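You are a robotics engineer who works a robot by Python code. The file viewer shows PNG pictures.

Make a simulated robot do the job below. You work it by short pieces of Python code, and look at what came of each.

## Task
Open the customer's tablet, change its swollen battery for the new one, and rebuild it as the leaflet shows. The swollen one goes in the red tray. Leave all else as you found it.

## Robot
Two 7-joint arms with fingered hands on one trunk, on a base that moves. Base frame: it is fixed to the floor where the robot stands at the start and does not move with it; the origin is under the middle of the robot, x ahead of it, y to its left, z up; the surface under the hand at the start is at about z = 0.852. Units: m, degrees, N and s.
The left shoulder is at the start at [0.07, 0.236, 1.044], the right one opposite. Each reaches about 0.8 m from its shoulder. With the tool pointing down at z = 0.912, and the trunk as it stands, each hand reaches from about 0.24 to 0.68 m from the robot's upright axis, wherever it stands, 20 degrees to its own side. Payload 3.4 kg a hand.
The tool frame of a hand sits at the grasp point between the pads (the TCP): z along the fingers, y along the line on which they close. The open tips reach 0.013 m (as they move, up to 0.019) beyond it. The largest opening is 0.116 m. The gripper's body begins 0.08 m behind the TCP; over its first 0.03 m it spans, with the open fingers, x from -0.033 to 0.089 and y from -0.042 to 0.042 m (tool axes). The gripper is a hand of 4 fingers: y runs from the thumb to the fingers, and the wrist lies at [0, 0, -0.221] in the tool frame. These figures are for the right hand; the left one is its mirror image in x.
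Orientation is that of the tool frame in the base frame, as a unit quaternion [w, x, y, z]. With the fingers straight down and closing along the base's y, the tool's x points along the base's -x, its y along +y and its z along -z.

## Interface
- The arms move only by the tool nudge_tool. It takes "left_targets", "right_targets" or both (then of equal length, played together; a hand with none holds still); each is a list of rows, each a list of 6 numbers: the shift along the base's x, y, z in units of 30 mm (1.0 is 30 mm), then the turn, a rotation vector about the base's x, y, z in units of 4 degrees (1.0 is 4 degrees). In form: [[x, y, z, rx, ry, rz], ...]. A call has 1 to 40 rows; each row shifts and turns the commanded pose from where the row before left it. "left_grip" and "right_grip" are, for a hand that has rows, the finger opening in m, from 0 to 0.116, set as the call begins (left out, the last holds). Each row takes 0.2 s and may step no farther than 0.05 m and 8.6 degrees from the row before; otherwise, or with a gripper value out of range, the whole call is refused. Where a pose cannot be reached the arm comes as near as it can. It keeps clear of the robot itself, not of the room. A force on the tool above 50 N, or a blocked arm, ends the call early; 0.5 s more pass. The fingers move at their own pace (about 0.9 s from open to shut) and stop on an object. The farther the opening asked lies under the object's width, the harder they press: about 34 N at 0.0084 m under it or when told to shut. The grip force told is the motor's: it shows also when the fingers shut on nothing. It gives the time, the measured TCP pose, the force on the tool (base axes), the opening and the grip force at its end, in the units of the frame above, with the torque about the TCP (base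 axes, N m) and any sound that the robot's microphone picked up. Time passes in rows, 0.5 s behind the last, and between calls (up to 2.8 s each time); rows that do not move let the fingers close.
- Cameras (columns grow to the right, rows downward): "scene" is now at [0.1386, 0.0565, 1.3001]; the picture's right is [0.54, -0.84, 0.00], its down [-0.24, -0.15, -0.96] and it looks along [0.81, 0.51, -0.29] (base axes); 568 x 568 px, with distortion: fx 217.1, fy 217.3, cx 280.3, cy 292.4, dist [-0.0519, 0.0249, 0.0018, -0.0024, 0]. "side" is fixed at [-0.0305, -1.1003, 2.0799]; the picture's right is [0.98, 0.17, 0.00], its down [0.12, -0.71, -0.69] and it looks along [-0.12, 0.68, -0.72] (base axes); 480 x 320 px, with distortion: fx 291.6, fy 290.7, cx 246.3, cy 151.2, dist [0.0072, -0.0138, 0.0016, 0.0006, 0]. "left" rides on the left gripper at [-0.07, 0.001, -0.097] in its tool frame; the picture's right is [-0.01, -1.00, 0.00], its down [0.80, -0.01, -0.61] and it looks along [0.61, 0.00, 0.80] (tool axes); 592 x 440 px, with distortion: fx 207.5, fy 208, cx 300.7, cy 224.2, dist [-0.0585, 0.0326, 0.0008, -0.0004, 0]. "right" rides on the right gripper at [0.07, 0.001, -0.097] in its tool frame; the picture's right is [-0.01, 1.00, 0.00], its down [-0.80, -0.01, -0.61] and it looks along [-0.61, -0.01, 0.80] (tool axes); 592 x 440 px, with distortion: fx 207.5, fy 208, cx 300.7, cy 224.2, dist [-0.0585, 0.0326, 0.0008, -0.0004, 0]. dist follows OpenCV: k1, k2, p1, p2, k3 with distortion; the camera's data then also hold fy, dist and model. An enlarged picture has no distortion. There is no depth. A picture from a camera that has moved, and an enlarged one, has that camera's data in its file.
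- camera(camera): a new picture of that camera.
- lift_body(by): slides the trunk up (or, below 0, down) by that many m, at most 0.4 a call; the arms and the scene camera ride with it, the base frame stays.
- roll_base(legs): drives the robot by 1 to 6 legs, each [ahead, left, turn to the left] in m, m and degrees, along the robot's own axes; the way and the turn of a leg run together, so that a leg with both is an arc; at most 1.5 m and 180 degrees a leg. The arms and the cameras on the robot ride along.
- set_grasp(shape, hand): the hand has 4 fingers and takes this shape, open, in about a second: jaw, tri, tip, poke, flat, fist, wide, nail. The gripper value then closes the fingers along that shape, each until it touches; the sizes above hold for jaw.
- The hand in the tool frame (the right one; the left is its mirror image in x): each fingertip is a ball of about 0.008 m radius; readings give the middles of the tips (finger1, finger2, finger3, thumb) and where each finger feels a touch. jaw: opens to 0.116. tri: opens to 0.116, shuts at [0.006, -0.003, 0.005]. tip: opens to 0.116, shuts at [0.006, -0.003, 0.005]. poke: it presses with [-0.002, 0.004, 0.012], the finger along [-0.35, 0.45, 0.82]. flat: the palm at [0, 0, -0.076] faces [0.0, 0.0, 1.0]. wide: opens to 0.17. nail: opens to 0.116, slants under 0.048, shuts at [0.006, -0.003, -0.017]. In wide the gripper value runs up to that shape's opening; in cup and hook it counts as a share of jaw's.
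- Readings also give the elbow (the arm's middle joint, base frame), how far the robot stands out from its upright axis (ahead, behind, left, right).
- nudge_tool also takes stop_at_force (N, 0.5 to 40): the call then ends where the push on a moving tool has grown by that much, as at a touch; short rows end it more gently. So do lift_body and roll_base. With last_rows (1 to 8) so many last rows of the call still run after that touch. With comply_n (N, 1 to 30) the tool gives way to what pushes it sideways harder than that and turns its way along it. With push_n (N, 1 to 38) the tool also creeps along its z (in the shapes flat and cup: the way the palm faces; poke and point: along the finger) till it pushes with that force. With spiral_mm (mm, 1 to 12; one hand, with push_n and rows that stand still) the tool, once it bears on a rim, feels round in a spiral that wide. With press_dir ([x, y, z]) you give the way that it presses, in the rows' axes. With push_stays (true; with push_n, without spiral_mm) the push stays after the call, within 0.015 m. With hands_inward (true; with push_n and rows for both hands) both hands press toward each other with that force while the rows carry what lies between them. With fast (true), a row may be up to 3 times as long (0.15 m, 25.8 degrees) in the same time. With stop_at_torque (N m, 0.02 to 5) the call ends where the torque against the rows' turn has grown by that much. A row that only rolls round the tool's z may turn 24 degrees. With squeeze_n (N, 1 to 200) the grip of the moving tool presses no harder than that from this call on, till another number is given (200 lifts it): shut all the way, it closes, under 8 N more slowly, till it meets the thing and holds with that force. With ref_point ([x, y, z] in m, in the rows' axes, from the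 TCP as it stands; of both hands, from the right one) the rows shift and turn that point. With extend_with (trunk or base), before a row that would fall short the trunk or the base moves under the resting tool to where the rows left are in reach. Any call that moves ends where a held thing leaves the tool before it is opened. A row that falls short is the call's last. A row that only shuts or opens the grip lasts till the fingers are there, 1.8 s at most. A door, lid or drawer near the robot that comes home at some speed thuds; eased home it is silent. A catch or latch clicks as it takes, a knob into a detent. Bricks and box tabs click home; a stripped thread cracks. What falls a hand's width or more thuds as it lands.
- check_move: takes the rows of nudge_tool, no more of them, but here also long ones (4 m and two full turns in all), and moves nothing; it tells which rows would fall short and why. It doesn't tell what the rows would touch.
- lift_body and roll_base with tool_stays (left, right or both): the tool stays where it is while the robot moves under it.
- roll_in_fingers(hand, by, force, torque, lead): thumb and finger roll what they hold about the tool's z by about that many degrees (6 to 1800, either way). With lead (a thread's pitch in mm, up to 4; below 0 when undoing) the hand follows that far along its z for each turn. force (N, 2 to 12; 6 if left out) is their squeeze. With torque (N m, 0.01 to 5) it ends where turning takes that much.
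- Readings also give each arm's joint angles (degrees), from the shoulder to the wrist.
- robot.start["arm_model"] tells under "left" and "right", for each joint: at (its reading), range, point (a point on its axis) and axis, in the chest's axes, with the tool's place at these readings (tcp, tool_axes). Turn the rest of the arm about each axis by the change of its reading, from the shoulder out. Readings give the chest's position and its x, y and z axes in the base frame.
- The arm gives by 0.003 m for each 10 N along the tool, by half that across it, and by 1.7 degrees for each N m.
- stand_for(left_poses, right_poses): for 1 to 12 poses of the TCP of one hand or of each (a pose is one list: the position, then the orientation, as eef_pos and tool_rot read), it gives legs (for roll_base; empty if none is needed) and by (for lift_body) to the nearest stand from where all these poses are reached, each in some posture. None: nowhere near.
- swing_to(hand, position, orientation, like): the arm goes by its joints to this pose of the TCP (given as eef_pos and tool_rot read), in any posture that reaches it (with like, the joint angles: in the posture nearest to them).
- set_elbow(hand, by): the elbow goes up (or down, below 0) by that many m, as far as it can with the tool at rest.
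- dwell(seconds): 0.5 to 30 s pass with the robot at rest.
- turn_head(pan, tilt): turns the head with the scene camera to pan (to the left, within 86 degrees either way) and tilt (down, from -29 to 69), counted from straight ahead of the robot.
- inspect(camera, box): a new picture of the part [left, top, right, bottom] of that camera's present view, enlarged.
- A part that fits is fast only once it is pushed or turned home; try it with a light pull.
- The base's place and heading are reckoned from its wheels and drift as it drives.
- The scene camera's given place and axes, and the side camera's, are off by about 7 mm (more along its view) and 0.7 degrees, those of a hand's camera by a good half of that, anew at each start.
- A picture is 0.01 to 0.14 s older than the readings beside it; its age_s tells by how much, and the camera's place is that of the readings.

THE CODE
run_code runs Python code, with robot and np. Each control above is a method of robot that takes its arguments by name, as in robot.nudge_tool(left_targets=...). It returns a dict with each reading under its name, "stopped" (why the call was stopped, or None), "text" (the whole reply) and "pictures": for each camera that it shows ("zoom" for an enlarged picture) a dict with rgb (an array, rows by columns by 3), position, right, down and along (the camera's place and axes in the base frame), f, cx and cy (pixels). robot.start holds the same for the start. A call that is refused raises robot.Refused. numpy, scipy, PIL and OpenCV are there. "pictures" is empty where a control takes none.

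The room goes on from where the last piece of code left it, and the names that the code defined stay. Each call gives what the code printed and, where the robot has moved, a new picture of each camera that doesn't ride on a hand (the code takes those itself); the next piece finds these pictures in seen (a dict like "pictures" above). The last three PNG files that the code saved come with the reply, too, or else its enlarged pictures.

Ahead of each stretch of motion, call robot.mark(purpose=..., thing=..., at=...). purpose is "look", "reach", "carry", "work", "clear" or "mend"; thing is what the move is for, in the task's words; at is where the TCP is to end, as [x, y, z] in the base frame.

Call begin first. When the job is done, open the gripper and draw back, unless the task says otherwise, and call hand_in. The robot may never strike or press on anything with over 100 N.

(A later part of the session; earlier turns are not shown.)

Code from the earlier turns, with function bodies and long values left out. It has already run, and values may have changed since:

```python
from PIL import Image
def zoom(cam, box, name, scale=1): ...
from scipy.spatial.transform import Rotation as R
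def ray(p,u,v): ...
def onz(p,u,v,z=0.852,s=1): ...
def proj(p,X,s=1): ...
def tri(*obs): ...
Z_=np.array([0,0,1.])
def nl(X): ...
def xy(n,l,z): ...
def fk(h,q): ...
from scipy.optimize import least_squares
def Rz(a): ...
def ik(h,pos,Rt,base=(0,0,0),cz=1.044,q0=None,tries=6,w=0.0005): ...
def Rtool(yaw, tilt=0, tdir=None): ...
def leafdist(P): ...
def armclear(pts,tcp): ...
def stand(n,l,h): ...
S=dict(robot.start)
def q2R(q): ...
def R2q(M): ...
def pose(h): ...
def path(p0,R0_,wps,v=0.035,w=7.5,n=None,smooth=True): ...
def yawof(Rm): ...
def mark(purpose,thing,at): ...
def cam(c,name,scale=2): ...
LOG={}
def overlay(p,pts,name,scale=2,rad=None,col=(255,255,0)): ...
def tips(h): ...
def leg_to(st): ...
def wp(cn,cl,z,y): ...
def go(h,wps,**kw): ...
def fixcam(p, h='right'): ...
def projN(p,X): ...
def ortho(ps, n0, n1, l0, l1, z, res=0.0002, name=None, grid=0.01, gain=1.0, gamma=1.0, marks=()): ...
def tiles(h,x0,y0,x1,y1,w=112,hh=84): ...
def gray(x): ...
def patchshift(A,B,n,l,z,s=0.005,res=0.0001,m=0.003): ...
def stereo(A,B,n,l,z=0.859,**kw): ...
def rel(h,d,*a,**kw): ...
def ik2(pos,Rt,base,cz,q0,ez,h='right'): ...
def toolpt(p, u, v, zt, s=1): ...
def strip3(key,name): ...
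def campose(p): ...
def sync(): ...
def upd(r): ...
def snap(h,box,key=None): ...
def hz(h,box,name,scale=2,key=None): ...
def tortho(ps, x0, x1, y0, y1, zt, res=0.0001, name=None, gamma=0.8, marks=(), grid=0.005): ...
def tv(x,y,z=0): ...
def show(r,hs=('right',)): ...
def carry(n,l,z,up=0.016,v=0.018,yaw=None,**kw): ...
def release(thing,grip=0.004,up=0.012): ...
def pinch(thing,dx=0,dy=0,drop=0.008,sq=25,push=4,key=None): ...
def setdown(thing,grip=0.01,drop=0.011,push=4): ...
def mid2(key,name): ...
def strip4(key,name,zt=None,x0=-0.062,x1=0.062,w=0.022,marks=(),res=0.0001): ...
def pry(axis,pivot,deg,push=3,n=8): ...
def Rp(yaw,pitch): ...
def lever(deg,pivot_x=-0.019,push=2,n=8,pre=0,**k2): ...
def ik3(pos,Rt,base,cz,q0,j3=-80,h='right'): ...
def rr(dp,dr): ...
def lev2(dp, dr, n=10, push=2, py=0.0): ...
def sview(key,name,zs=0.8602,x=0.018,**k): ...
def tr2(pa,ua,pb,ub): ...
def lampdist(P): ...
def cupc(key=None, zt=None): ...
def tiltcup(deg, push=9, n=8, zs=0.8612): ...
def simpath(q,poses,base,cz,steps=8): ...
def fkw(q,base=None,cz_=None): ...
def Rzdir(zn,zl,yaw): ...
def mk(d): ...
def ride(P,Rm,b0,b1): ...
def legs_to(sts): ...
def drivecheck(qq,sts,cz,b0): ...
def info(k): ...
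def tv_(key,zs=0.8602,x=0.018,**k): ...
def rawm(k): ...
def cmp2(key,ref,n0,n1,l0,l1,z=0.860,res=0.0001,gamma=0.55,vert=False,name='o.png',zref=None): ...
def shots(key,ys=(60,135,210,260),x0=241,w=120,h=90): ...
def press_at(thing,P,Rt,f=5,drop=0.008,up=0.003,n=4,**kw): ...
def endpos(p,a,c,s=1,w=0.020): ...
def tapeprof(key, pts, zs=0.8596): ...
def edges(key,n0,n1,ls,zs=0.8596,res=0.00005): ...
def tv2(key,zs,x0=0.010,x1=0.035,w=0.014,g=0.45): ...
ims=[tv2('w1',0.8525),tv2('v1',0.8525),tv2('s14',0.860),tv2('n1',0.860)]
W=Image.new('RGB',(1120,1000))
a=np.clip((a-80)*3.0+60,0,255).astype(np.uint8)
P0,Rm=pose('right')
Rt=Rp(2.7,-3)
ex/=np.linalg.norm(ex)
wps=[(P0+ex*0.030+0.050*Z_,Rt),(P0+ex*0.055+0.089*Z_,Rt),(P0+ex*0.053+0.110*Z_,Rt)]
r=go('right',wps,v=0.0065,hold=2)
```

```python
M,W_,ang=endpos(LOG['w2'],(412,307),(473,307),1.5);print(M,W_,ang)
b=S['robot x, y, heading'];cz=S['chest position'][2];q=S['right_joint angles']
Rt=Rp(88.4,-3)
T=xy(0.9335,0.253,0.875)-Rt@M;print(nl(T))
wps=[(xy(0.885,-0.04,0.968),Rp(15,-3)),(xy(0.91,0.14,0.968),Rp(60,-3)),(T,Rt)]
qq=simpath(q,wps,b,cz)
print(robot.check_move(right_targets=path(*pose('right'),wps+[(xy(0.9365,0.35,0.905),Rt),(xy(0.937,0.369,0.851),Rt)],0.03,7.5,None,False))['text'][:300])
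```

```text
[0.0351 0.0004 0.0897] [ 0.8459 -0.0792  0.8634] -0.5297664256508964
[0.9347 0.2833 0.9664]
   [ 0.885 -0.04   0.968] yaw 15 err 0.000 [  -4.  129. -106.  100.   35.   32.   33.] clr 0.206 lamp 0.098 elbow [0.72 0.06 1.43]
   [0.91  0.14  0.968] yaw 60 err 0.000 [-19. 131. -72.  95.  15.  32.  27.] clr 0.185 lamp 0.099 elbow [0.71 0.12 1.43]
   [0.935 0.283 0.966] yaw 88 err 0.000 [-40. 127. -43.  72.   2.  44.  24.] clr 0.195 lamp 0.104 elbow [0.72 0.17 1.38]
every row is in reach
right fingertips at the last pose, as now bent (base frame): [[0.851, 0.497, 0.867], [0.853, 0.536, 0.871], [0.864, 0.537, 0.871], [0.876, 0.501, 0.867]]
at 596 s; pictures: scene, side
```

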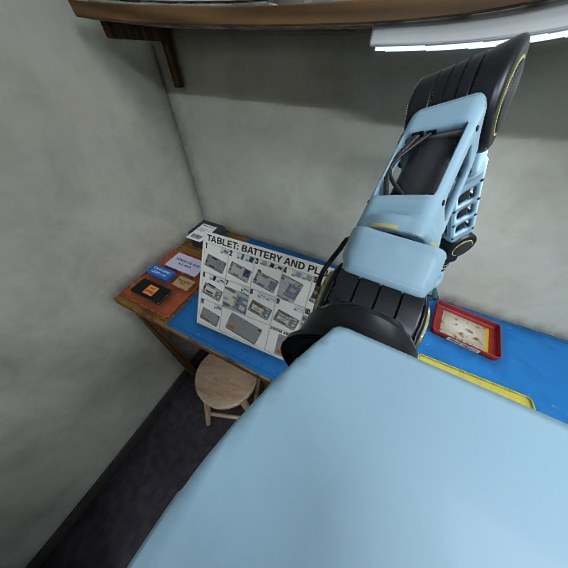

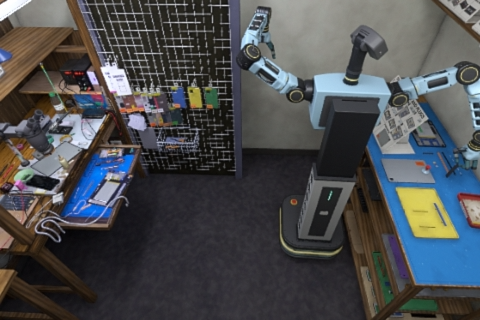

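```python
wps=[(xy(0.879,-0.072,0.967),Rp(4,-3)),(xy(0.89,-0.02,0.969),Rp(20,-3)),(xy(0.915,0.14,0.969),Rp(62,-3)),(T,Rt)]
r=go('right',wps,v=0.015,w=4,hold=4)
p=hz('right',[226,40,376,190],'o.png',2,key='w3')
LOG['w3t']=tiles('right',200,0,400,220,120,90)
ortho(LOG['w3t'],0.895,0.975,0.20,0.37,0.8596,0.00013,'o1.png',gamma=0.6,grid=0.005)
```

```text
right nl [0.9341 0.283  0.9673] yaw 88.0 z [-0.001  0.051 -0.999] F [ 0.3  0.1 -0.1] T [0.0, -0.01, 0.0] w 0.0055 gf 10.9 q [-37, 125, -43, 72, -1, 44, 25] elb 0.26
  t 602.7 right_mean force: [-0.17, 0.17, -0.03] | right_touch: [[0.0152, 0.0116, -0.0092], -, -, [0.0146, -0.0093, -0.0096]]
at 603 s; pictures: scene, side, o.png, o1.png
```

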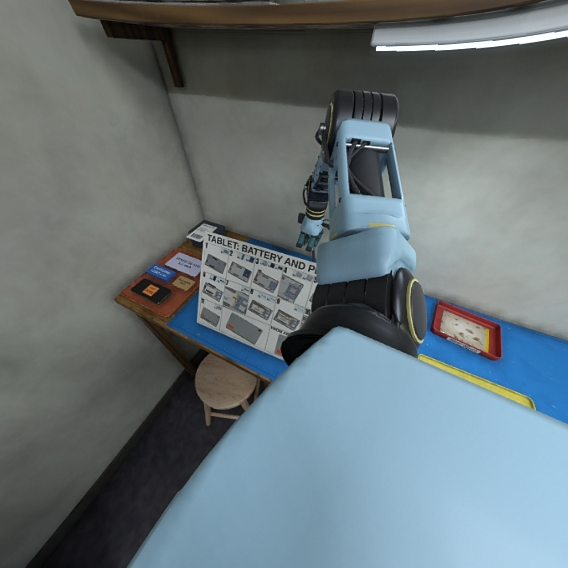

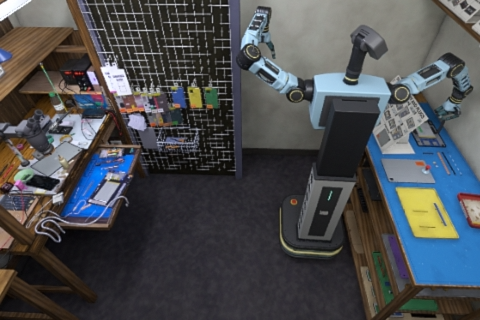

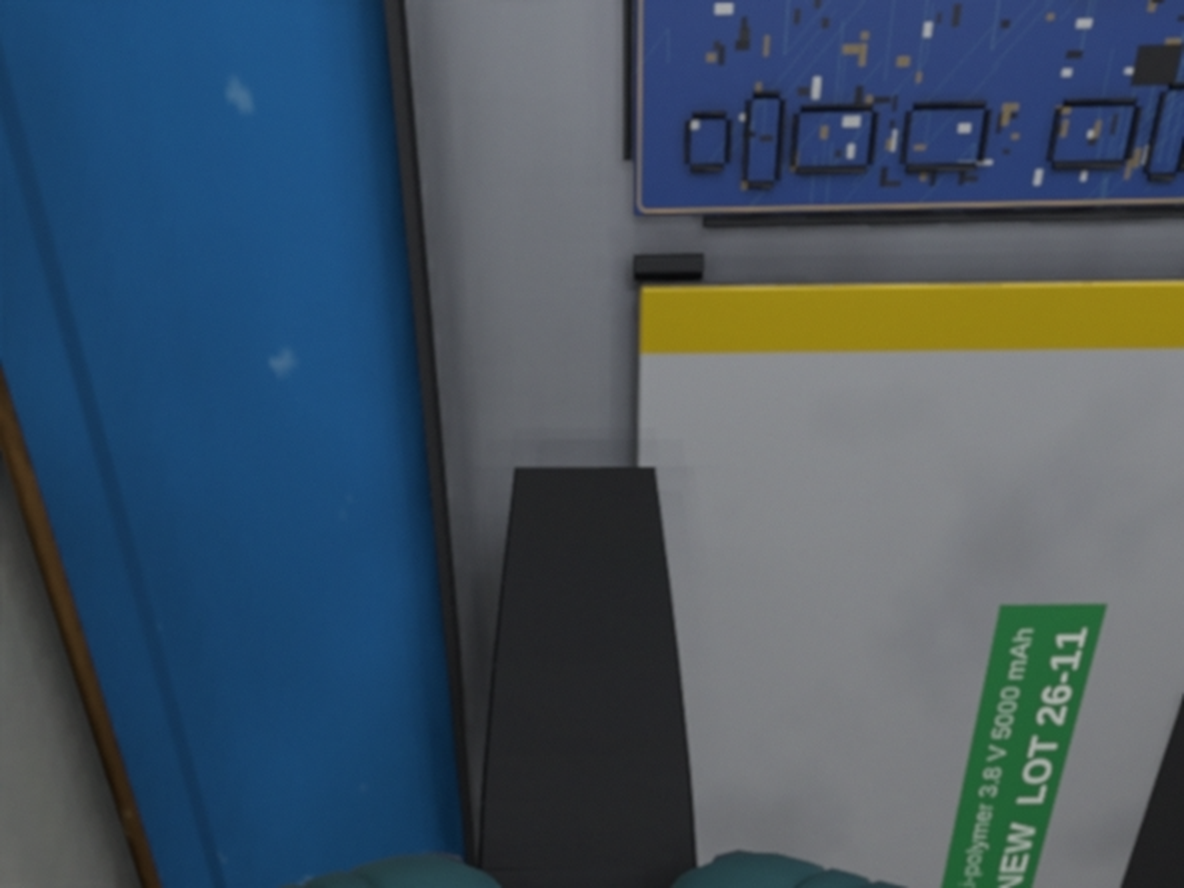

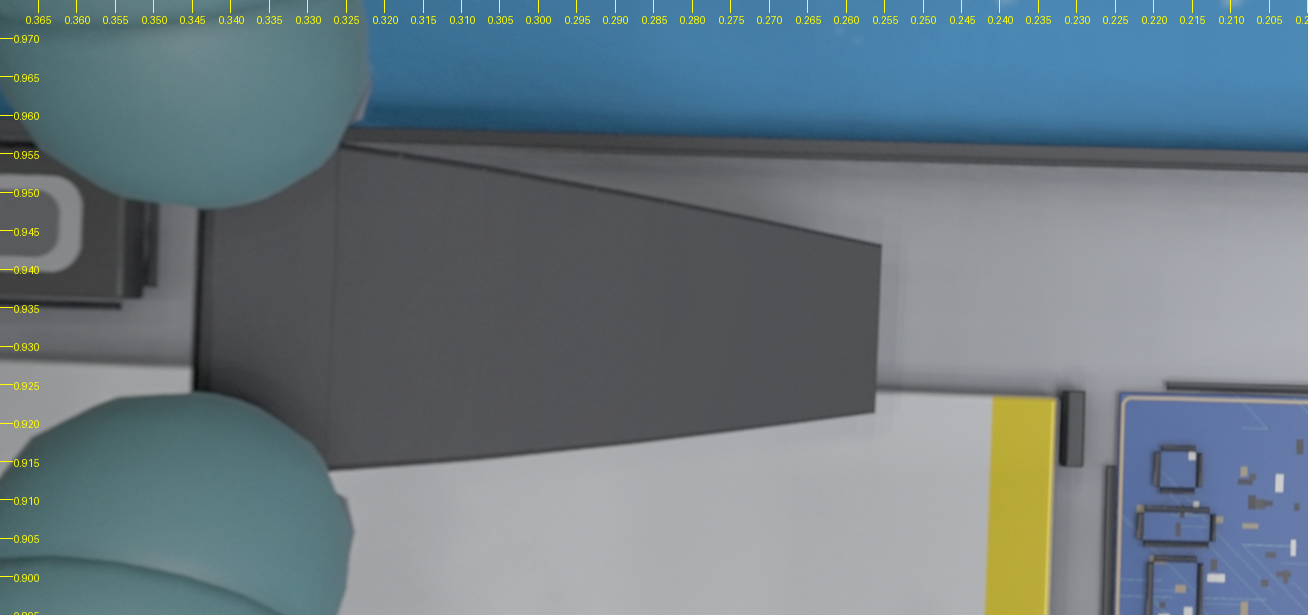

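```python
Rt=Rp(88.6,-3)
r=go('right',[(xy(0.9319,0.283,0.958),Rt),(xy(0.9319,0.284,0.9515),Rt),(xy(0.9322,0.297,0.946),Rt),(xy(0.9325,0.309,0.9395),Rt)],v=0.005,hold=2)
LOG['w4']=tiles('right',200,0,400,220,120,90)
ortho(LOG['w4'],0.895,0.975,0.20,0.37,0.8596,0.00013,'o1.png',gamma=0.6,grid=0.005)
```

```text
right nl [0.9326 0.3081 0.9388] yaw 88.9 z [ 0.005  0.052 -0.999] F [ 0.1  0.6 -0.3] T [0.04, 0.0, 0.0] w 0.0055 gf 10.8 q [-47, 123, -32, 66, -2, 43, 28] elb 0.24
  t 605.6 right_mean force: [-0.01, 0.25, 0.12] | right_touch: [[0.0157, 0.0114, -0.0092], -, -, [0.015, -0.009, -0.0095]]
at 606 s; pictures: scene, side, o1.png
```

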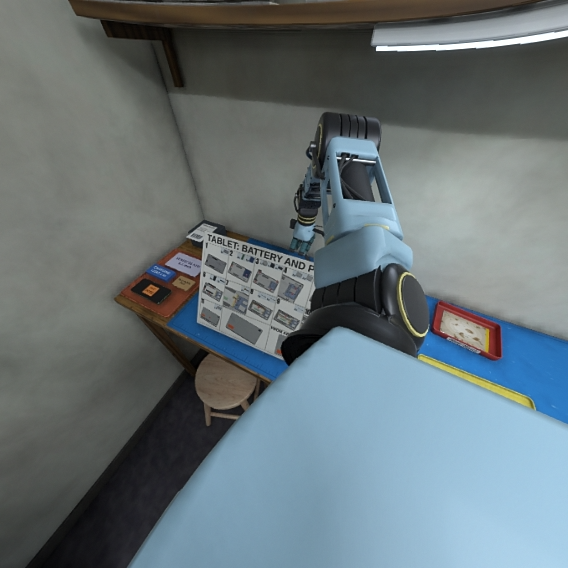

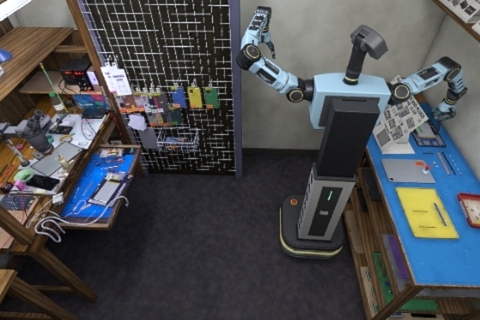

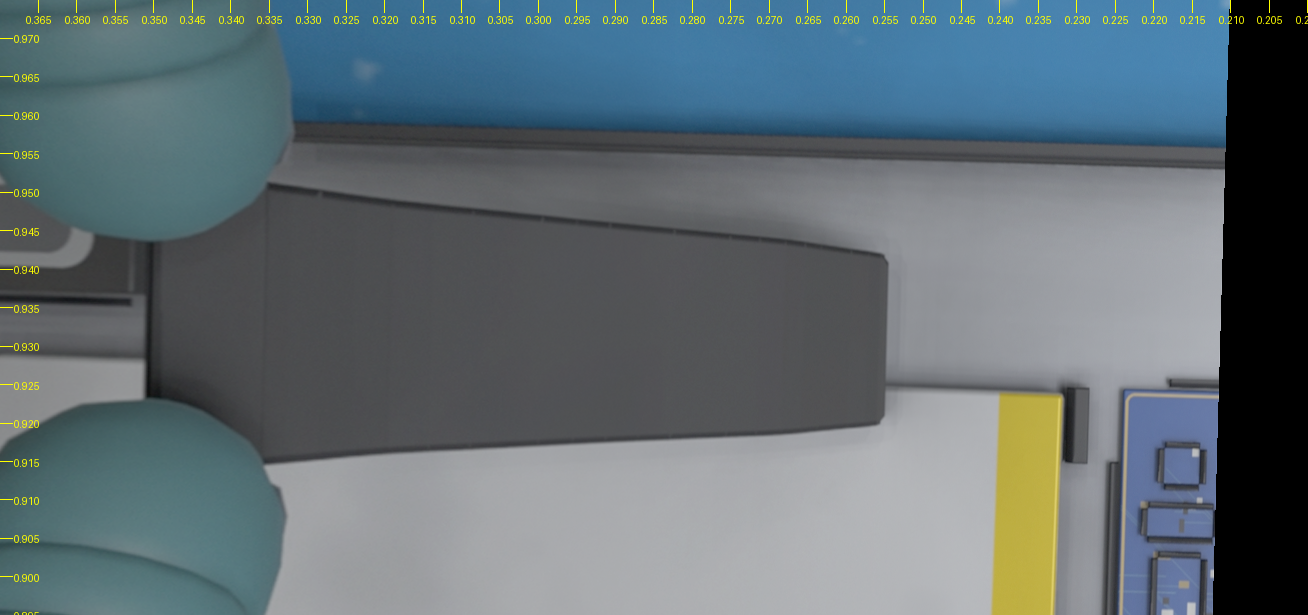

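```python
r=go('right',[(xy(0.9328,0.322,0.9345),Rt),(xy(0.9333,0.335,0.9245),Rt)],v=0.005,hold=2)
LOG['w5']=tiles('right',200,0,400,220,120,90)
ortho(LOG['w5'],0.895,0.975,0.22,0.39,0.8596,0.00013,'o1.png',gamma=0.6,grid=0.005)
print(armclear((Rz(S['robot x, y, heading'][2])@fk('right',S['right_joint angles'])[2].T).T+[S['robot x, y, heading'][0],S['robot x, y, heading'][1],S['chest position'][2]],pose('right')[0]))
```

```text
right nl [0.9327 0.3364 0.9246] yaw 88.5 z [-0.003  0.052 -0.999] F [ 0.1 -0.2 -0.2] T [-0.03, 0.0, 0.01] w 0.0055 gf 11.2 q [-58, 123, -23, 58, -2, 46, 30] elb 0.21
  t 607.5 right_mean force: [0.1, -0.15, -0.34] | right_touch: [[0.0152, 0.0115, -0.0091], -, -, [0.0152, -0.0095, -0.0082]]
0.16655364621002053
at 608 s; pictures: scene, side, o1.png
```

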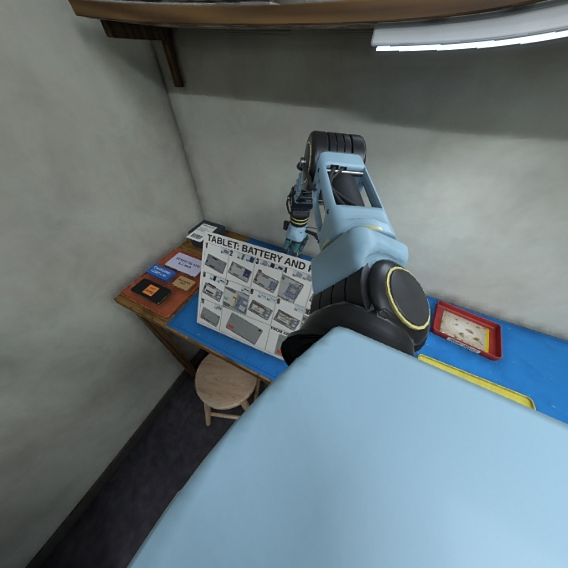

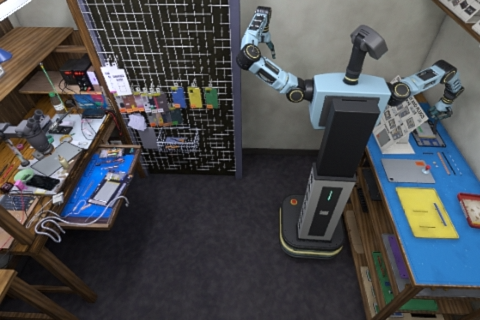

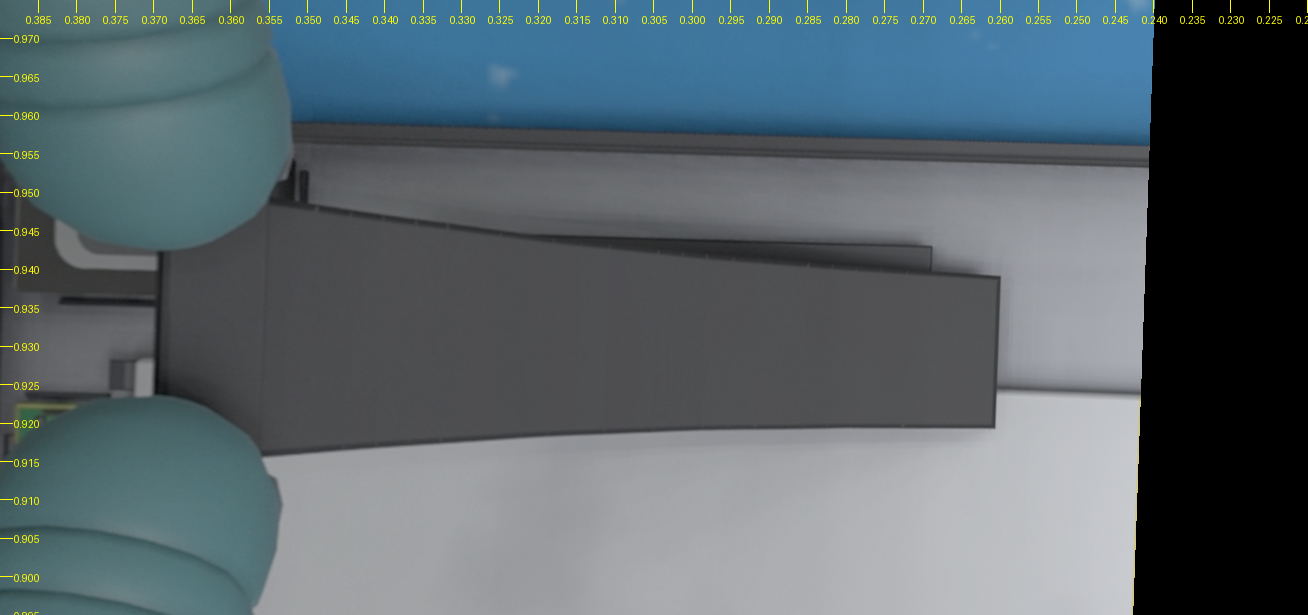

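```python
e=[(0.3545,0.9492,0.9157),(0.345,0.9478,0.9166),(0.335,0.9463,0.9174),(0.325,0.9448,0.9181),(0.315,0.9436,0.9186),(0.305,0.9424,0.919),(0.295,0.9415,0.9192),(0.285,0.9407,0.9194),(0.275,0.940,0.9195),(0.2605,0.9392,0.9193)]
tapeprof('w5',e);
ortho(LOG['w5'],0.912,0.948,0.25,0.31,0.8596,0.00005,'o1.png',gamma=0.6,grid=0.002)
```

```text
[0.9313 0.3176 0.9244] 0.0
[0.9312 0.3155 0.9173] 0.0074
[0.9311 0.3128 0.9091] 0.016
[0.931  0.3094 0.8999] 0.0258
[0.9308 0.3046 0.8917] 0.0353
[0.9305 0.2989 0.8829] 0.0458
[0.9303 0.2917 0.8762] 0.0556
[0.93   0.2837 0.8694] 0.0662
[0.9297 0.2747 0.8635] 0.0769
[0.9292 0.2605 0.8588] 0.0919
at 608 s; pictures: o1.png
```

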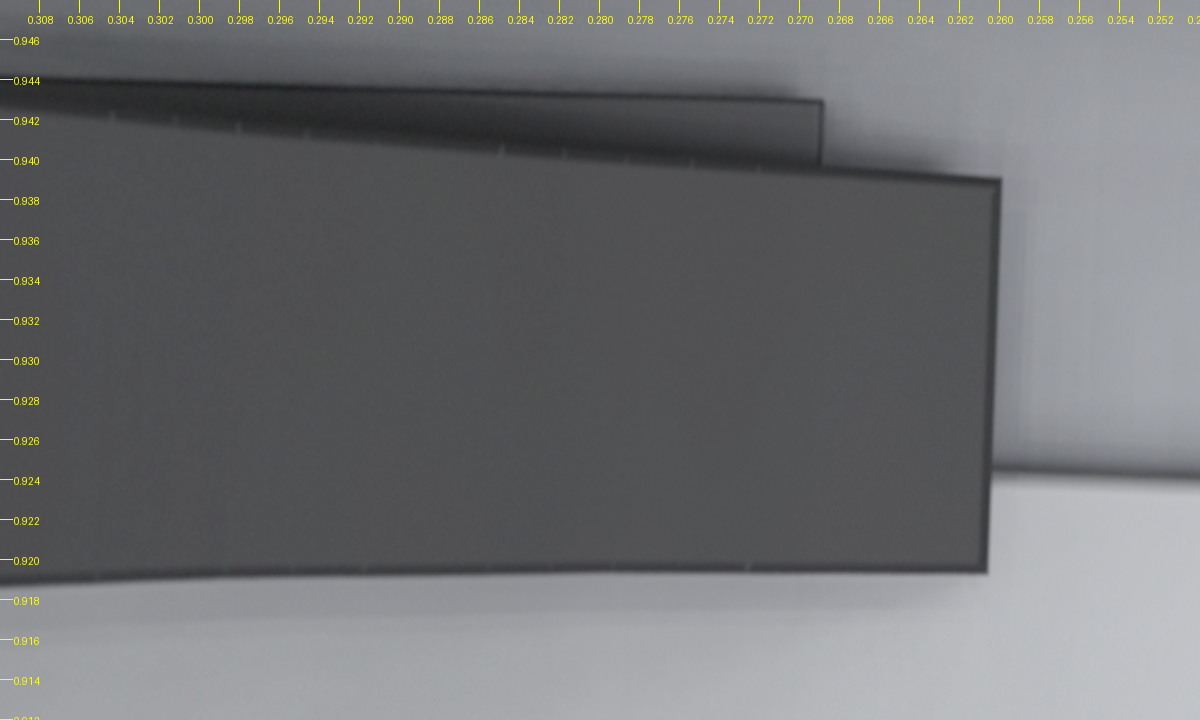

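```python
P,Rm=pose('right');Rt=Rp(89.0,-3)
r=go('right',[(P+xy(0,-0.001,0.005),Rt),(P+xy(0.0004,-0.0078,0.005),Rt),(P+xy(0.0004,-0.0078,0.0),Rt)],v=0.004,hold=2)
LOG['w6']=tiles('right',200,0,400,220,120,90)
ortho(LOG['w6'],0.895,0.975,0.22,0.39,0.8596,0.00013,'o1.png',gamma=0.6,grid=0.005)
```

```text
right nl [0.9341 0.3272 0.9249] yaw 89.1 z [-0.003  0.052 -0.999] F [-0.3 -0.9  0.1] T [0.0, 0.0, -0.05] w 0.0055 gf 11.0 q [-56, 122, -24, 60, -2, 45, 29] elb 0.21
  t 609.0 right_mean force: [0.07, 0.1, 0.06] | right_touch: [[0.015, 0.0111, -0.0091], -, -, [0.0143, -0.0094, -0.0095]]
at 609 s; pictures: scene, side, o1.png
```

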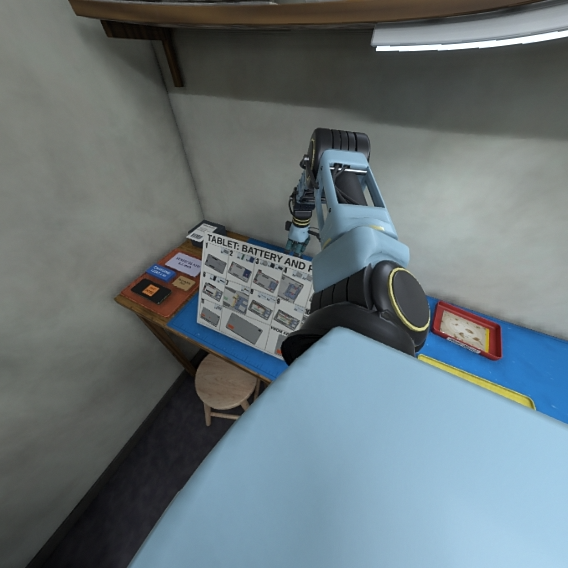

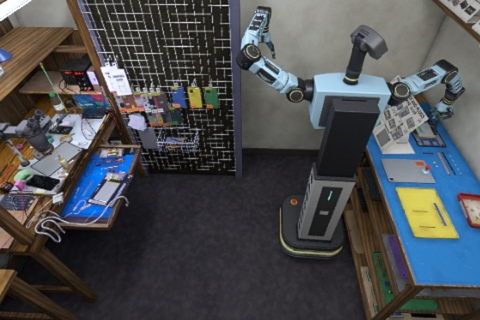

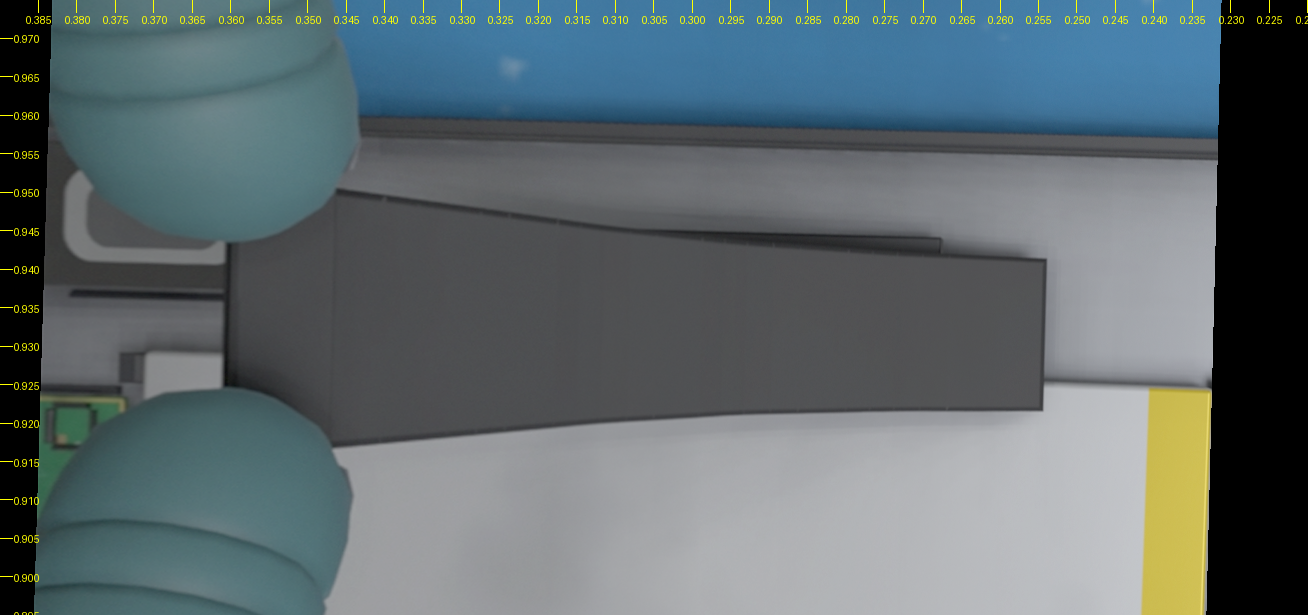

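```python
r=rel('right',xy(0,0.0,-0.005),3,hold=2)
LOG['w7']=tiles('right',200,0,400,220,120,90)
ortho(LOG['w7'],0.895,0.975,0.22,0.39,0.8596,0.00013,'o1.png',gamma=0.6,grid=0.005)
```

```text
right nl [0.9338 0.3287 0.919 ] yaw 88.9 z [-0.003  0.054 -0.999] F [0.7 0.8 0.2] T [0.01, 0.02, -0.01] w 0.0055 gf 10.4 q [-57, 122, -23, 59, -2, 45, 29] elb 0.21
  t 610.1 right_mean force: [0.12, -0.33, -0.07] | right_touch: [[0.0153, 0.0113, -0.0094], -, -, [0.0149, -0.0093, -0.0095]]
at 610 s; pictures: scene, side, o1.png
```

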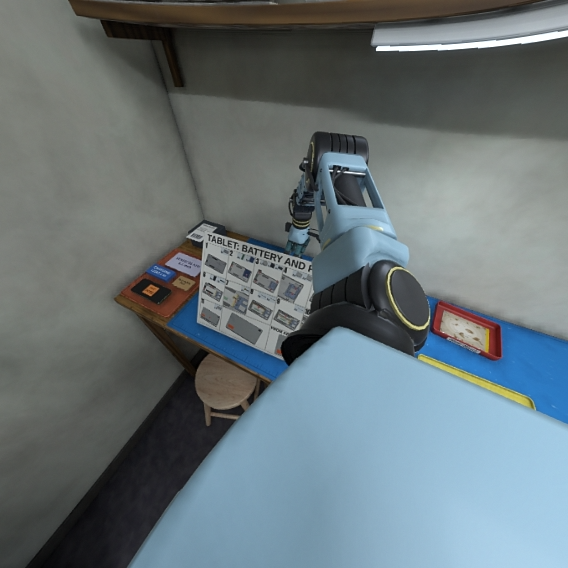

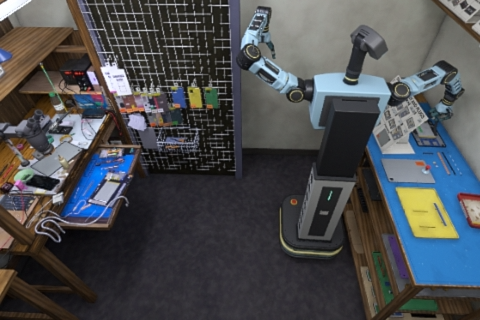

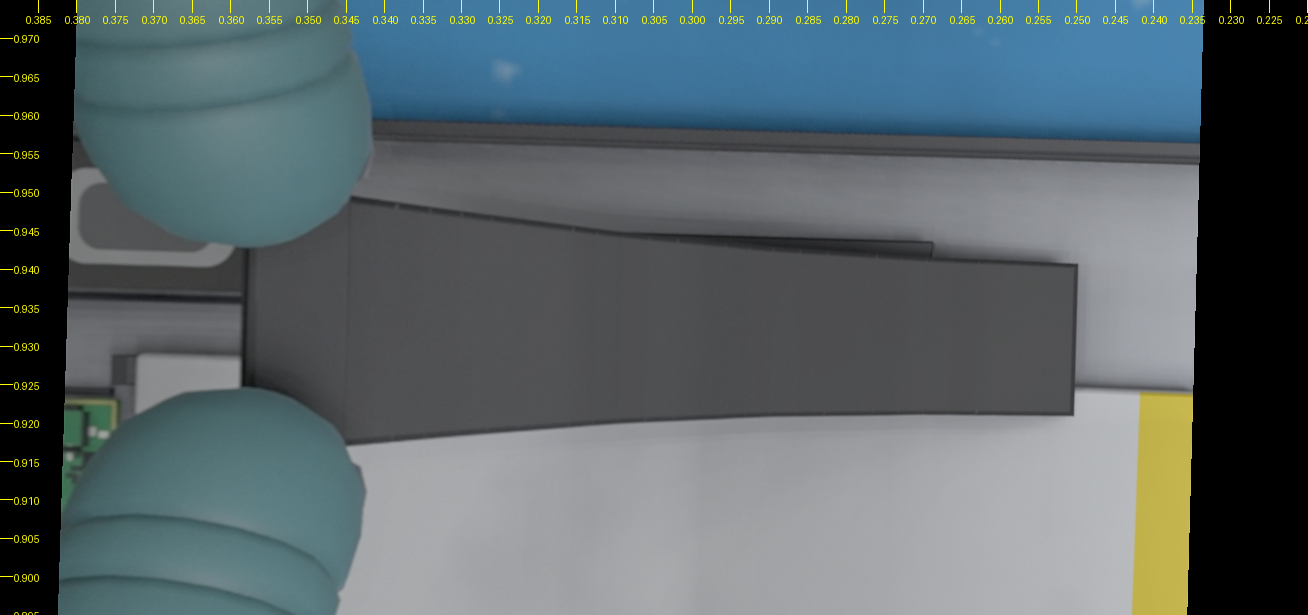

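```python
P,Rm=pose('right');Rt=Rp(89.0,-3);ex=Rtool(88.5)[:,0]
r=go('right',[(P-ex*0.003-0.0003*Z_,Rt),(P-ex*0.0105-0.009*Z_,Rt)],v=0.003,hold=2)
LOG['w8']=tiles('right',200,0,400,220,120,90)
ortho(LOG['w8'],0.895,0.975,0.22,0.39,0.8596,0.00013,'o1.png',gamma=0.6,grid=0.005)
```

```text
right nl [0.935  0.3383 0.9122] yaw 89.0 z [ 0.004  0.055 -0.998] F [0.2 0.1 0.4] T [-0.05, 0.01, 0.03] w 0.0055 gf 11.0 q [-62, 122, -19, 56, -2, 45, 30] elb 0.20
  t 611.8 right_mean force: [-0.09, 0.0, -0.49] | right_touch: [[0.0142, 0.0111, -0.009], -, -, [0.015, -0.0082, -0.0098]]
at 612 s; pictures: scene, side, o1.png
```

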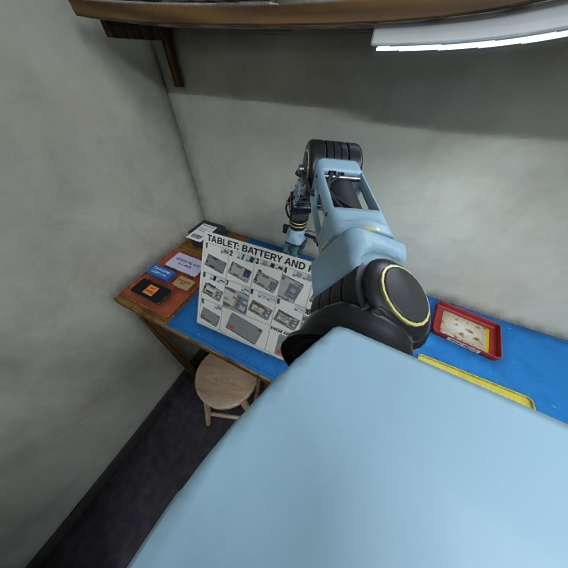

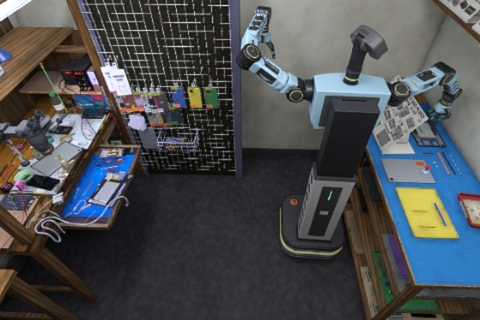

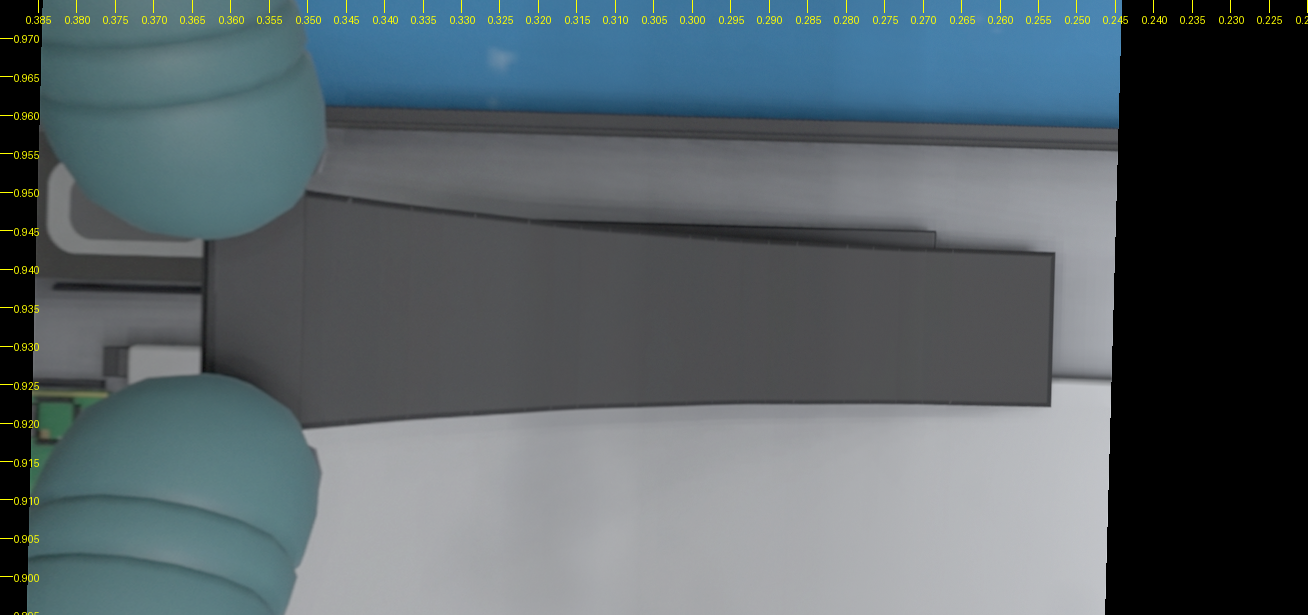

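```python
P,Rm=pose('right');PW=P.copy()
def lay(l,z): return (PW-ex*(l-0.3383)+(z-0.9122)*Z_,Rt)
wps=[lay(0.3456,0.9026),lay(0.3536,0.8906),lay(0.3611,0.8786),lay(0.3661,0.8676)]
print(robot.check_move(right_targets=path(*pose('right'),wps+[lay(0.369,0.851)],0.004,7.5,None,False))['text'][:200])
r=go('right',wps,v=0.004,hold=2,stop_at_force=2.2)
def clr():
    b=S['robot x, y, heading'];return round(armclear((Rz(b[2])@fk('right',S['right_joint angles'])[2].T).T+[b[0],b[1],S['chest position'][2]],pose('right')[0]),3)
print(clr())
LOG['w9']=tiles('right',200,0,400,260,120,90)
ortho(LOG['w9'],0.895,0.975,0.26,0.40,0.8596,0.00012,'o1.png',gamma=0.6,grid=0.005)
```

```text
right hand would fall short: row 5, 6, 7, 8, 9, 10, 11, 12, 13, 14, 15, 16, 17 (row 5: joint 1 at its end (1 is at the shoulder); short by 0.003 m and 0.0 degrees; another posture of the arm reaches t
right nl [0.9333 0.3462 0.9016] yaw 89.2 z [ 0.007  0.05  -0.999] F [ 0.1 -1.1  0.2] T [0.0, -0.01, -0.02] w 0.0051 gf 11.0 q [-67, 113, 1, 52, -26, 48, 41] elb 0.18
  t 613.4 right_touch: [[0.0143, 0.0105, -0.0086], -, -, [0.0148, -0.0104, -0.0083]] | right hand out of reach, approached as far as the arm can: row 5 (row 5: joint 1 at its end (1 is at the shoulder); short by 0.003 m and 0.0 degrees)
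Traceback (most recent call last):
  File "code236", line 5, in <module>
    r=go('right',wps,v=0.004,hold=2,stop_at_force=2.2)
  File "code35", line 4, in go
    if 'out of reach' in r['text'] or (r['stopped'] and 'stop_at_force' not in kw): raise RuntimeError('move ended early: '+str(r['stopped']))
                                                                                    ^^^^^^^^^^^^^^^^^^^^^^^^^^^^^^^^^^^^^^^^^^^^^^^^^^^^^^^^^^
RuntimeError: move ended early: None
at 613 s; pictures: scene, side
```

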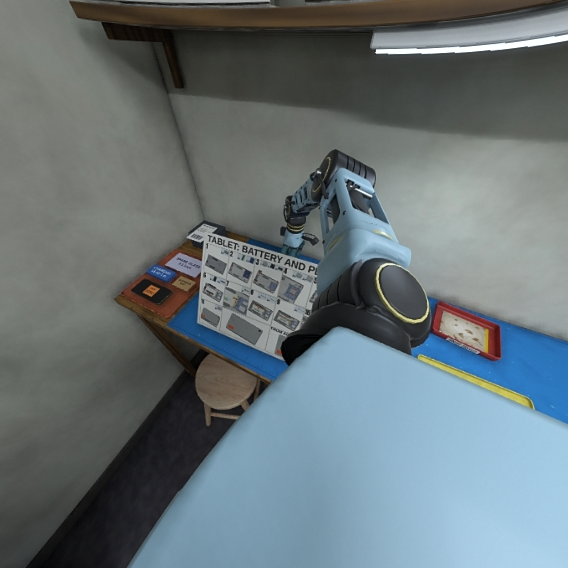

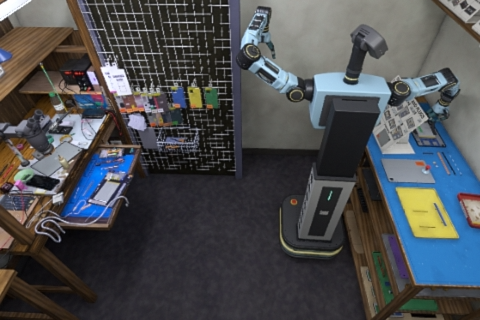

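```python
b=S['robot x, y, heading'];cz=S['chest position'][2];q=np.array(S['right_joint angles']);print(q,nl(np.array(S['right_elbow'])),cz)
def clr():
    b=S['robot x, y, heading'];return round(armclear((Rz(b[2])@fk('right',S['right_joint angles'])[2].T).T+[b[0],b[1],S['chest position'][2]],pose('right')[0]),3)
def ikq(pos,Rt,base,cz,q0,j,val):
    B=Rz(base[2]);pl=B.T@(np.array(pos)-np.array([base[0],base[1],cz]));Rl=B.T@Rt
    def f(x):
        p,Rm,pts=fk('right',x);return np.r_[(p-pl)*10,R.from_matrix(Rm@Rl.T).as_rotvec()*2,(x[j]-val)*0.002]
    s=least_squares(f,np.array(q0,float),max_nfev=80);pts=(B@fk('right',s.x)[2].T).T+[base[0],base[1],cz]
    return np.linalg.norm(s.fun[:6]),s.x,pts
for name,(Pt,Rr) in (('now',pose('right')),('end',lay(0.369,0.851))):
    print(name)
    for rng in (range(0,60,10),range(0,-100,-10)):
        qq=q.copy()
        for v in rng:
            e,qq,pts=ikq(Pt,Rr,b,cz,qq,2,v);print(v,'%.3f'%e,qq.round(0),nl(pts[3]).round(3),'clr %.3f lamp %.3f'%(armclear(pts,Pt),lampdist(pts[3])))
```

```text
[-67.3 113.4   1.3  52.8 -26.3  48.3  41.4] [0.7367 0.1738 1.2957] 1.2804
now
0 0.000 [-68. 115.   0.  53. -24.  48.  41.] [0.738 0.177 1.297] clr 0.150 lamp 0.185
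10 0.000 [-69. 110.  10.  53. -37.  50.  46.] [0.744 0.162 1.289] clr 0.149 lamp 0.191
20 0.000 [-72. 106.  20.  53. -46.  52.  49.] [0.748 0.151 1.282] clr 0.147 lamp 0.197
30 0.000 [-77. 104.  30.  53. -53.  54.  51.] [0.75  0.143 1.274] clr 0.144 lamp 0.203
40 0.000 [-82. 102.  40.  53. -58.  56.  53.] [0.751 0.137 1.268] clr 0.141 lamp 0.209
50 0.000 [-89. 101.  50.  53. -62.  58.  54.] [0.752 0.133 1.263] clr 0.138 lamp 0.214
0 0.000 [-68. 115.   0.  53. -24.  48.  41.] [0.738 0.177 1.297] clr 0.150 lamp 0.185
-10 0.000 [-69. 121. -10.  53.  -8.  47.  34.] [0.728 0.197 1.303] clr 0.149 lamp 0.184
-20 0.000 [-72. 127. -20.  53.  10.  47.  26.] [0.716 0.218 1.303] clr 0.144 lamp 0.189
-30 0.000 [-77. 133. -30.  53.  30.  49.  18.] [0.701 0.24  1.298] clr 0.136 lamp 0.202
-40 0.000 [-82. 139. -40.  53.  48.  53.  11.] [0.685 0.26  1.285] clr 0.124 lamp 0.221
-50 0.000 [-89. 145. -50.  53.  65.  59.   7.] [0.67  0.274 1.266] clr 0.108 lamp 0.245
-60 0.000 [-96. 149. -60.  53.  80.  65.   5.] [0.657 0.282 1.243] clr 0.091 lamp 0.272
-70 0.000 [-104.  152.  -70.   53.   95.   71.    4.] [0.646 0.284 1.217] clr 0.072 lamp 0.299
-80 0.000 [-111.  154.  -80.   53.  108.   78.    6.] [0.64  0.28  1.191] clr 0.053 lamp 0.324
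-90 0.000 [-119.  154.  -90.   53.  121.   84.    8.] [0.637 0.269 1.166] clr 0.035 lamp 0.347
end
0 0.000 [-100.  128.   -0.   29.   13.   54.   29.] [0.708 0.221 1.222] clr 0.083 lamp 0.266
10 0.000 [-101.  125.   10.   29.    2.   53.   32.] [0.712 0.214 1.222] clr 0.086 lamp 0.265
20 0.000 [-102.  123.   20.   29.   -9.   54.   35.] [0.716 0.208 1.222] clr 0.087 lamp 0.264
30 0.000 [-104.  121.   30.   29.  -19.   54.   37.] [0.719 0.202 1.22 ] clr 0.087 lamp 0.265
40 0.000 [-106.  119.   40.   29.  -28.   55.   39.] [0.721 0.197 1.218] clr 0.087 lamp 0.266
50 0.000 [-109.  117.   50.   29.  -37.   56.   41.] [0.723 0.192 1.215] clr 0.086 lamp 0.268
0 0.000 [-100.  128.   -0.   29.   13.   54.   29.] [0.708 0.221 1.222] clr 0.083 lamp 0.266
-10 0.000 [-101.  130.  -10.   29.   25.   55.   26.] [0.703 0.227 1.22 ] clr 0.080 lamp 0.270
-20 0.000 [-102.  133.  -20.   29.   38.   56.   23.] [0.698 0.233 1.217] clr 0.076 lamp 0.275
-30 0.000 [-104.  136.  -30.   29.   50.   58.   21.] [0.692 0.238 1.212] clr 0.070 lamp 0.282
-40 0.000 [-106.  138.  -40.   29.   63.   60.   19.] [0.687 0.242 1.205] clr 0.064 lamp 0.290
-50 0.000 [-109.  141.  -50.   29.   76.   63.   18.] [0.682 0.244 1.198] clr 0.057 lamp 0.299
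-60 0.000 [-113.  143.  -60.   29.   88.   66.   18.] [0.678 0.244 1.189] clr 0.049 lamp 0.308
-70 0.000 [-116.  144.  -70.   29.  100.   69.   18.] [0.674 0.243 1.18 ] clr 0.042 lamp 0.318
-80 0.000 [-120.  145.  -80.   29.  112.   72.   19.] [0.672 0.24  1.171] clr 0.035 lamp 0.327
-90 0.000 [-124.  145.  -90.   29.  124.   74.   20.] [0.671 0.235 1.163] clr 0.029 lamp 0.335
at 613 s; pictures: none, as the robot has not moved
```

```python
for dz in(-0.07,-0.09,-0.11):
    print(dz);P,Rm=pose('right')
    qq=simpath(q,[(P,Rm),lay(0.3611,0.8786),lay(0.369,0.851)],b,cz+dz)
print(S['trunk travel left (down, up)'])
```

```text
-0.07
   [0.933 0.346 0.902] yaw 89 err 0.000 [-42. 116. -17.  61. -31.  53.  46.] clr 0.104 lamp 0.206 elbow [0.74 0.16 1.28]
   [0.936 0.361 0.879] yaw 89 err 0.000 [-57. 116.  -5.  54. -28.  54.  44.] clr 0.119 lamp 0.209 elbow [0.74 0.17 1.25]
   [0.936 0.369 0.851] yaw 89 err 0.055 [-65. 116.  -0.  52. -26.  50.  44.] clr 0.104 lamp 0.233 elbow [0.73 0.18 1.24]
-0.09
   [0.933 0.346 0.902] yaw 89 err 0.000 [-37. 118. -20.  62. -31.  55.  46.] clr 0.091 lamp 0.214 elbow [0.74 0.15 1.27]
   [0.936 0.361 0.879] yaw 89 err 0.000 [-50. 117. -10.  56. -29.  55.  45.] clr 0.115 lamp 0.216 elbow [0.74 0.17 1.24]
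   [0.936 0.369 0.851] yaw 89 err 0.000 [-63. 117.  -1.  50. -25.  54.  43.] clr 0.095 lamp 0.239 elbow [0.73 0.18 1.22]
-0.11
   [0.933 0.346 0.902] yaw 89 err 0.000 [-33. 119. -23.  63. -30.  56.  46.] clr 0.073 lamp 0.222 elbow [0.73 0.15 1.26]
   [0.936 0.361 0.879] yaw 89 err 0.000 [-45. 118. -14.  57. -29.  57.  45.] clr 0.107 lamp 0.225 elbow [0.73 0.17 1.24]
   [0.936 0.369 0.851] yaw 89 err 0.000 [-56. 118.  -6.  52. -26.  55.  44.] clr 0.090 lamp 0.246 elbow [0.73 0.18 1.21]
[-0.785, 0.155]
at 613 s; pictures: none, as the robot has not moved
```

```python
P,Rm=pose('right');mark('carry','far long tape (trunk down for reach)',P)
r=upd(robot.lift_body(by=-0.10,tool_stays='right'));show(r);print(clr(),S['chest position'])
LOG['w9']=tiles('right',200,0,400,260,120,90)
ortho(LOG['w9'],0.895,0.975,0.24,0.39,0.8596,0.00012,'o1.png',gamma=0.6,grid=0.005)
wps=[lay(0.3536,0.8906),lay(0.3611,0.8786),lay(0.3661,0.8676)]
print(robot.check_move(right_targets=path(*pose('right'),wps+[lay(0.369,0.851)],0.004,7.5,None,False))['text'][:200])
```

```text
right nl [0.9347 0.3445 0.9017] yaw 89.2 z [ 0.005  0.052 -0.999] F [-0.7  0.7 -0.7] T [-0.02, 0.02, 0.0] w 0.0052 gf 10.9 q [-32, 118, -23, 63, -31, 55, 45] elb 0.14
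  t 615.5 right_touch: [[0.0141, 0.0095, -0.0091], -, -, [0.0145, -0.01, -0.0087]]
0.127 [0.2375, 0.0554, 1.1771]
every row is in reach
right fingertips at the last pose, as now bent (base frame): [[0.85, 0.498, 0.867], [0.851, 0.537, 0.87], [0.862, 0.538, 0.87], [0.875, 0.502, 0.866]]
at 615 s; pictures: scene, side, o1.png
```

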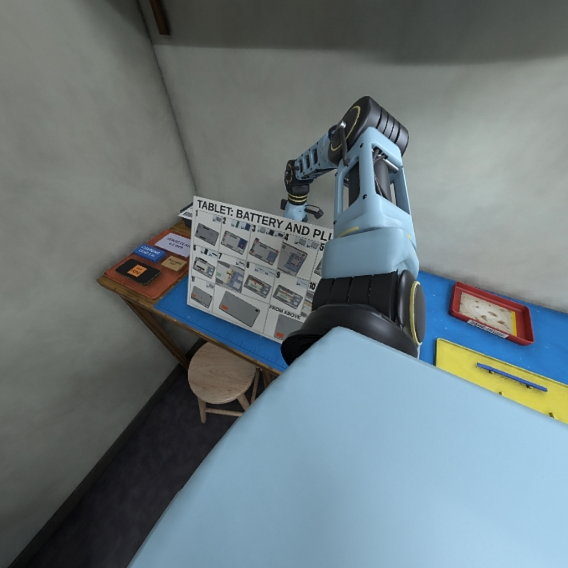

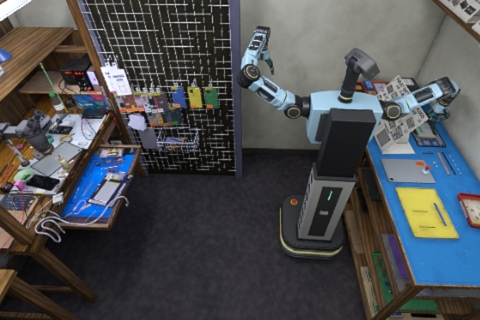

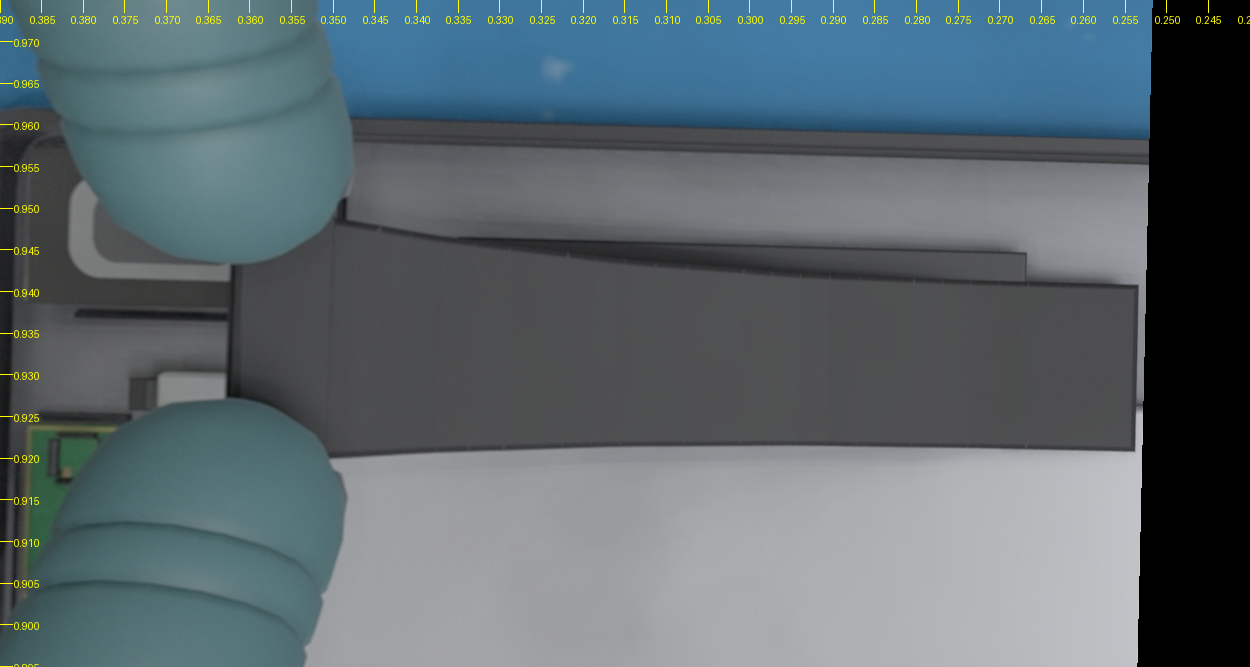

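```python
P,Rm=pose('right');mark('mend','far long tape, end back to its place',P+xy(0.001,-0.014,0.014))
r=go('right',[(P+xy(0,-0.007,0.010),Rt),(P+xy(0,-0.013,0.020),Rt),(P+xy(0.0010,-0.0175,0.022),Rt),(P+xy(0.0010,-0.0150,0.016),Rt)],v=0.005,hold=2)
LOG['w10']=tiles('right',200,0,400,260,120,90)
ortho(LOG['w10'],0.895,0.975,0.23,0.38,0.8596,0.00012,'o1.png',gamma=0.6,grid=0.005)
```

```text
right nl [0.9333 0.3301 0.9156] yaw 88.8 z [-0.003  0.049 -0.999] F [-0.   0.3 -0.7] T [0.0, -0.01, -0.02] w 0.0055 gf 11.2 q [-25, 119, -30, 66, -30, 56, 44] elb 0.16
  t 617.5 right_mean force: [0.14, -0.05, -0.04] | right_touch: [[0.0159, 0.0098, -0.0084], -, -, [0.015, -0.0094, -0.009]]
at 618 s; pictures: scene, side, o1.png
```

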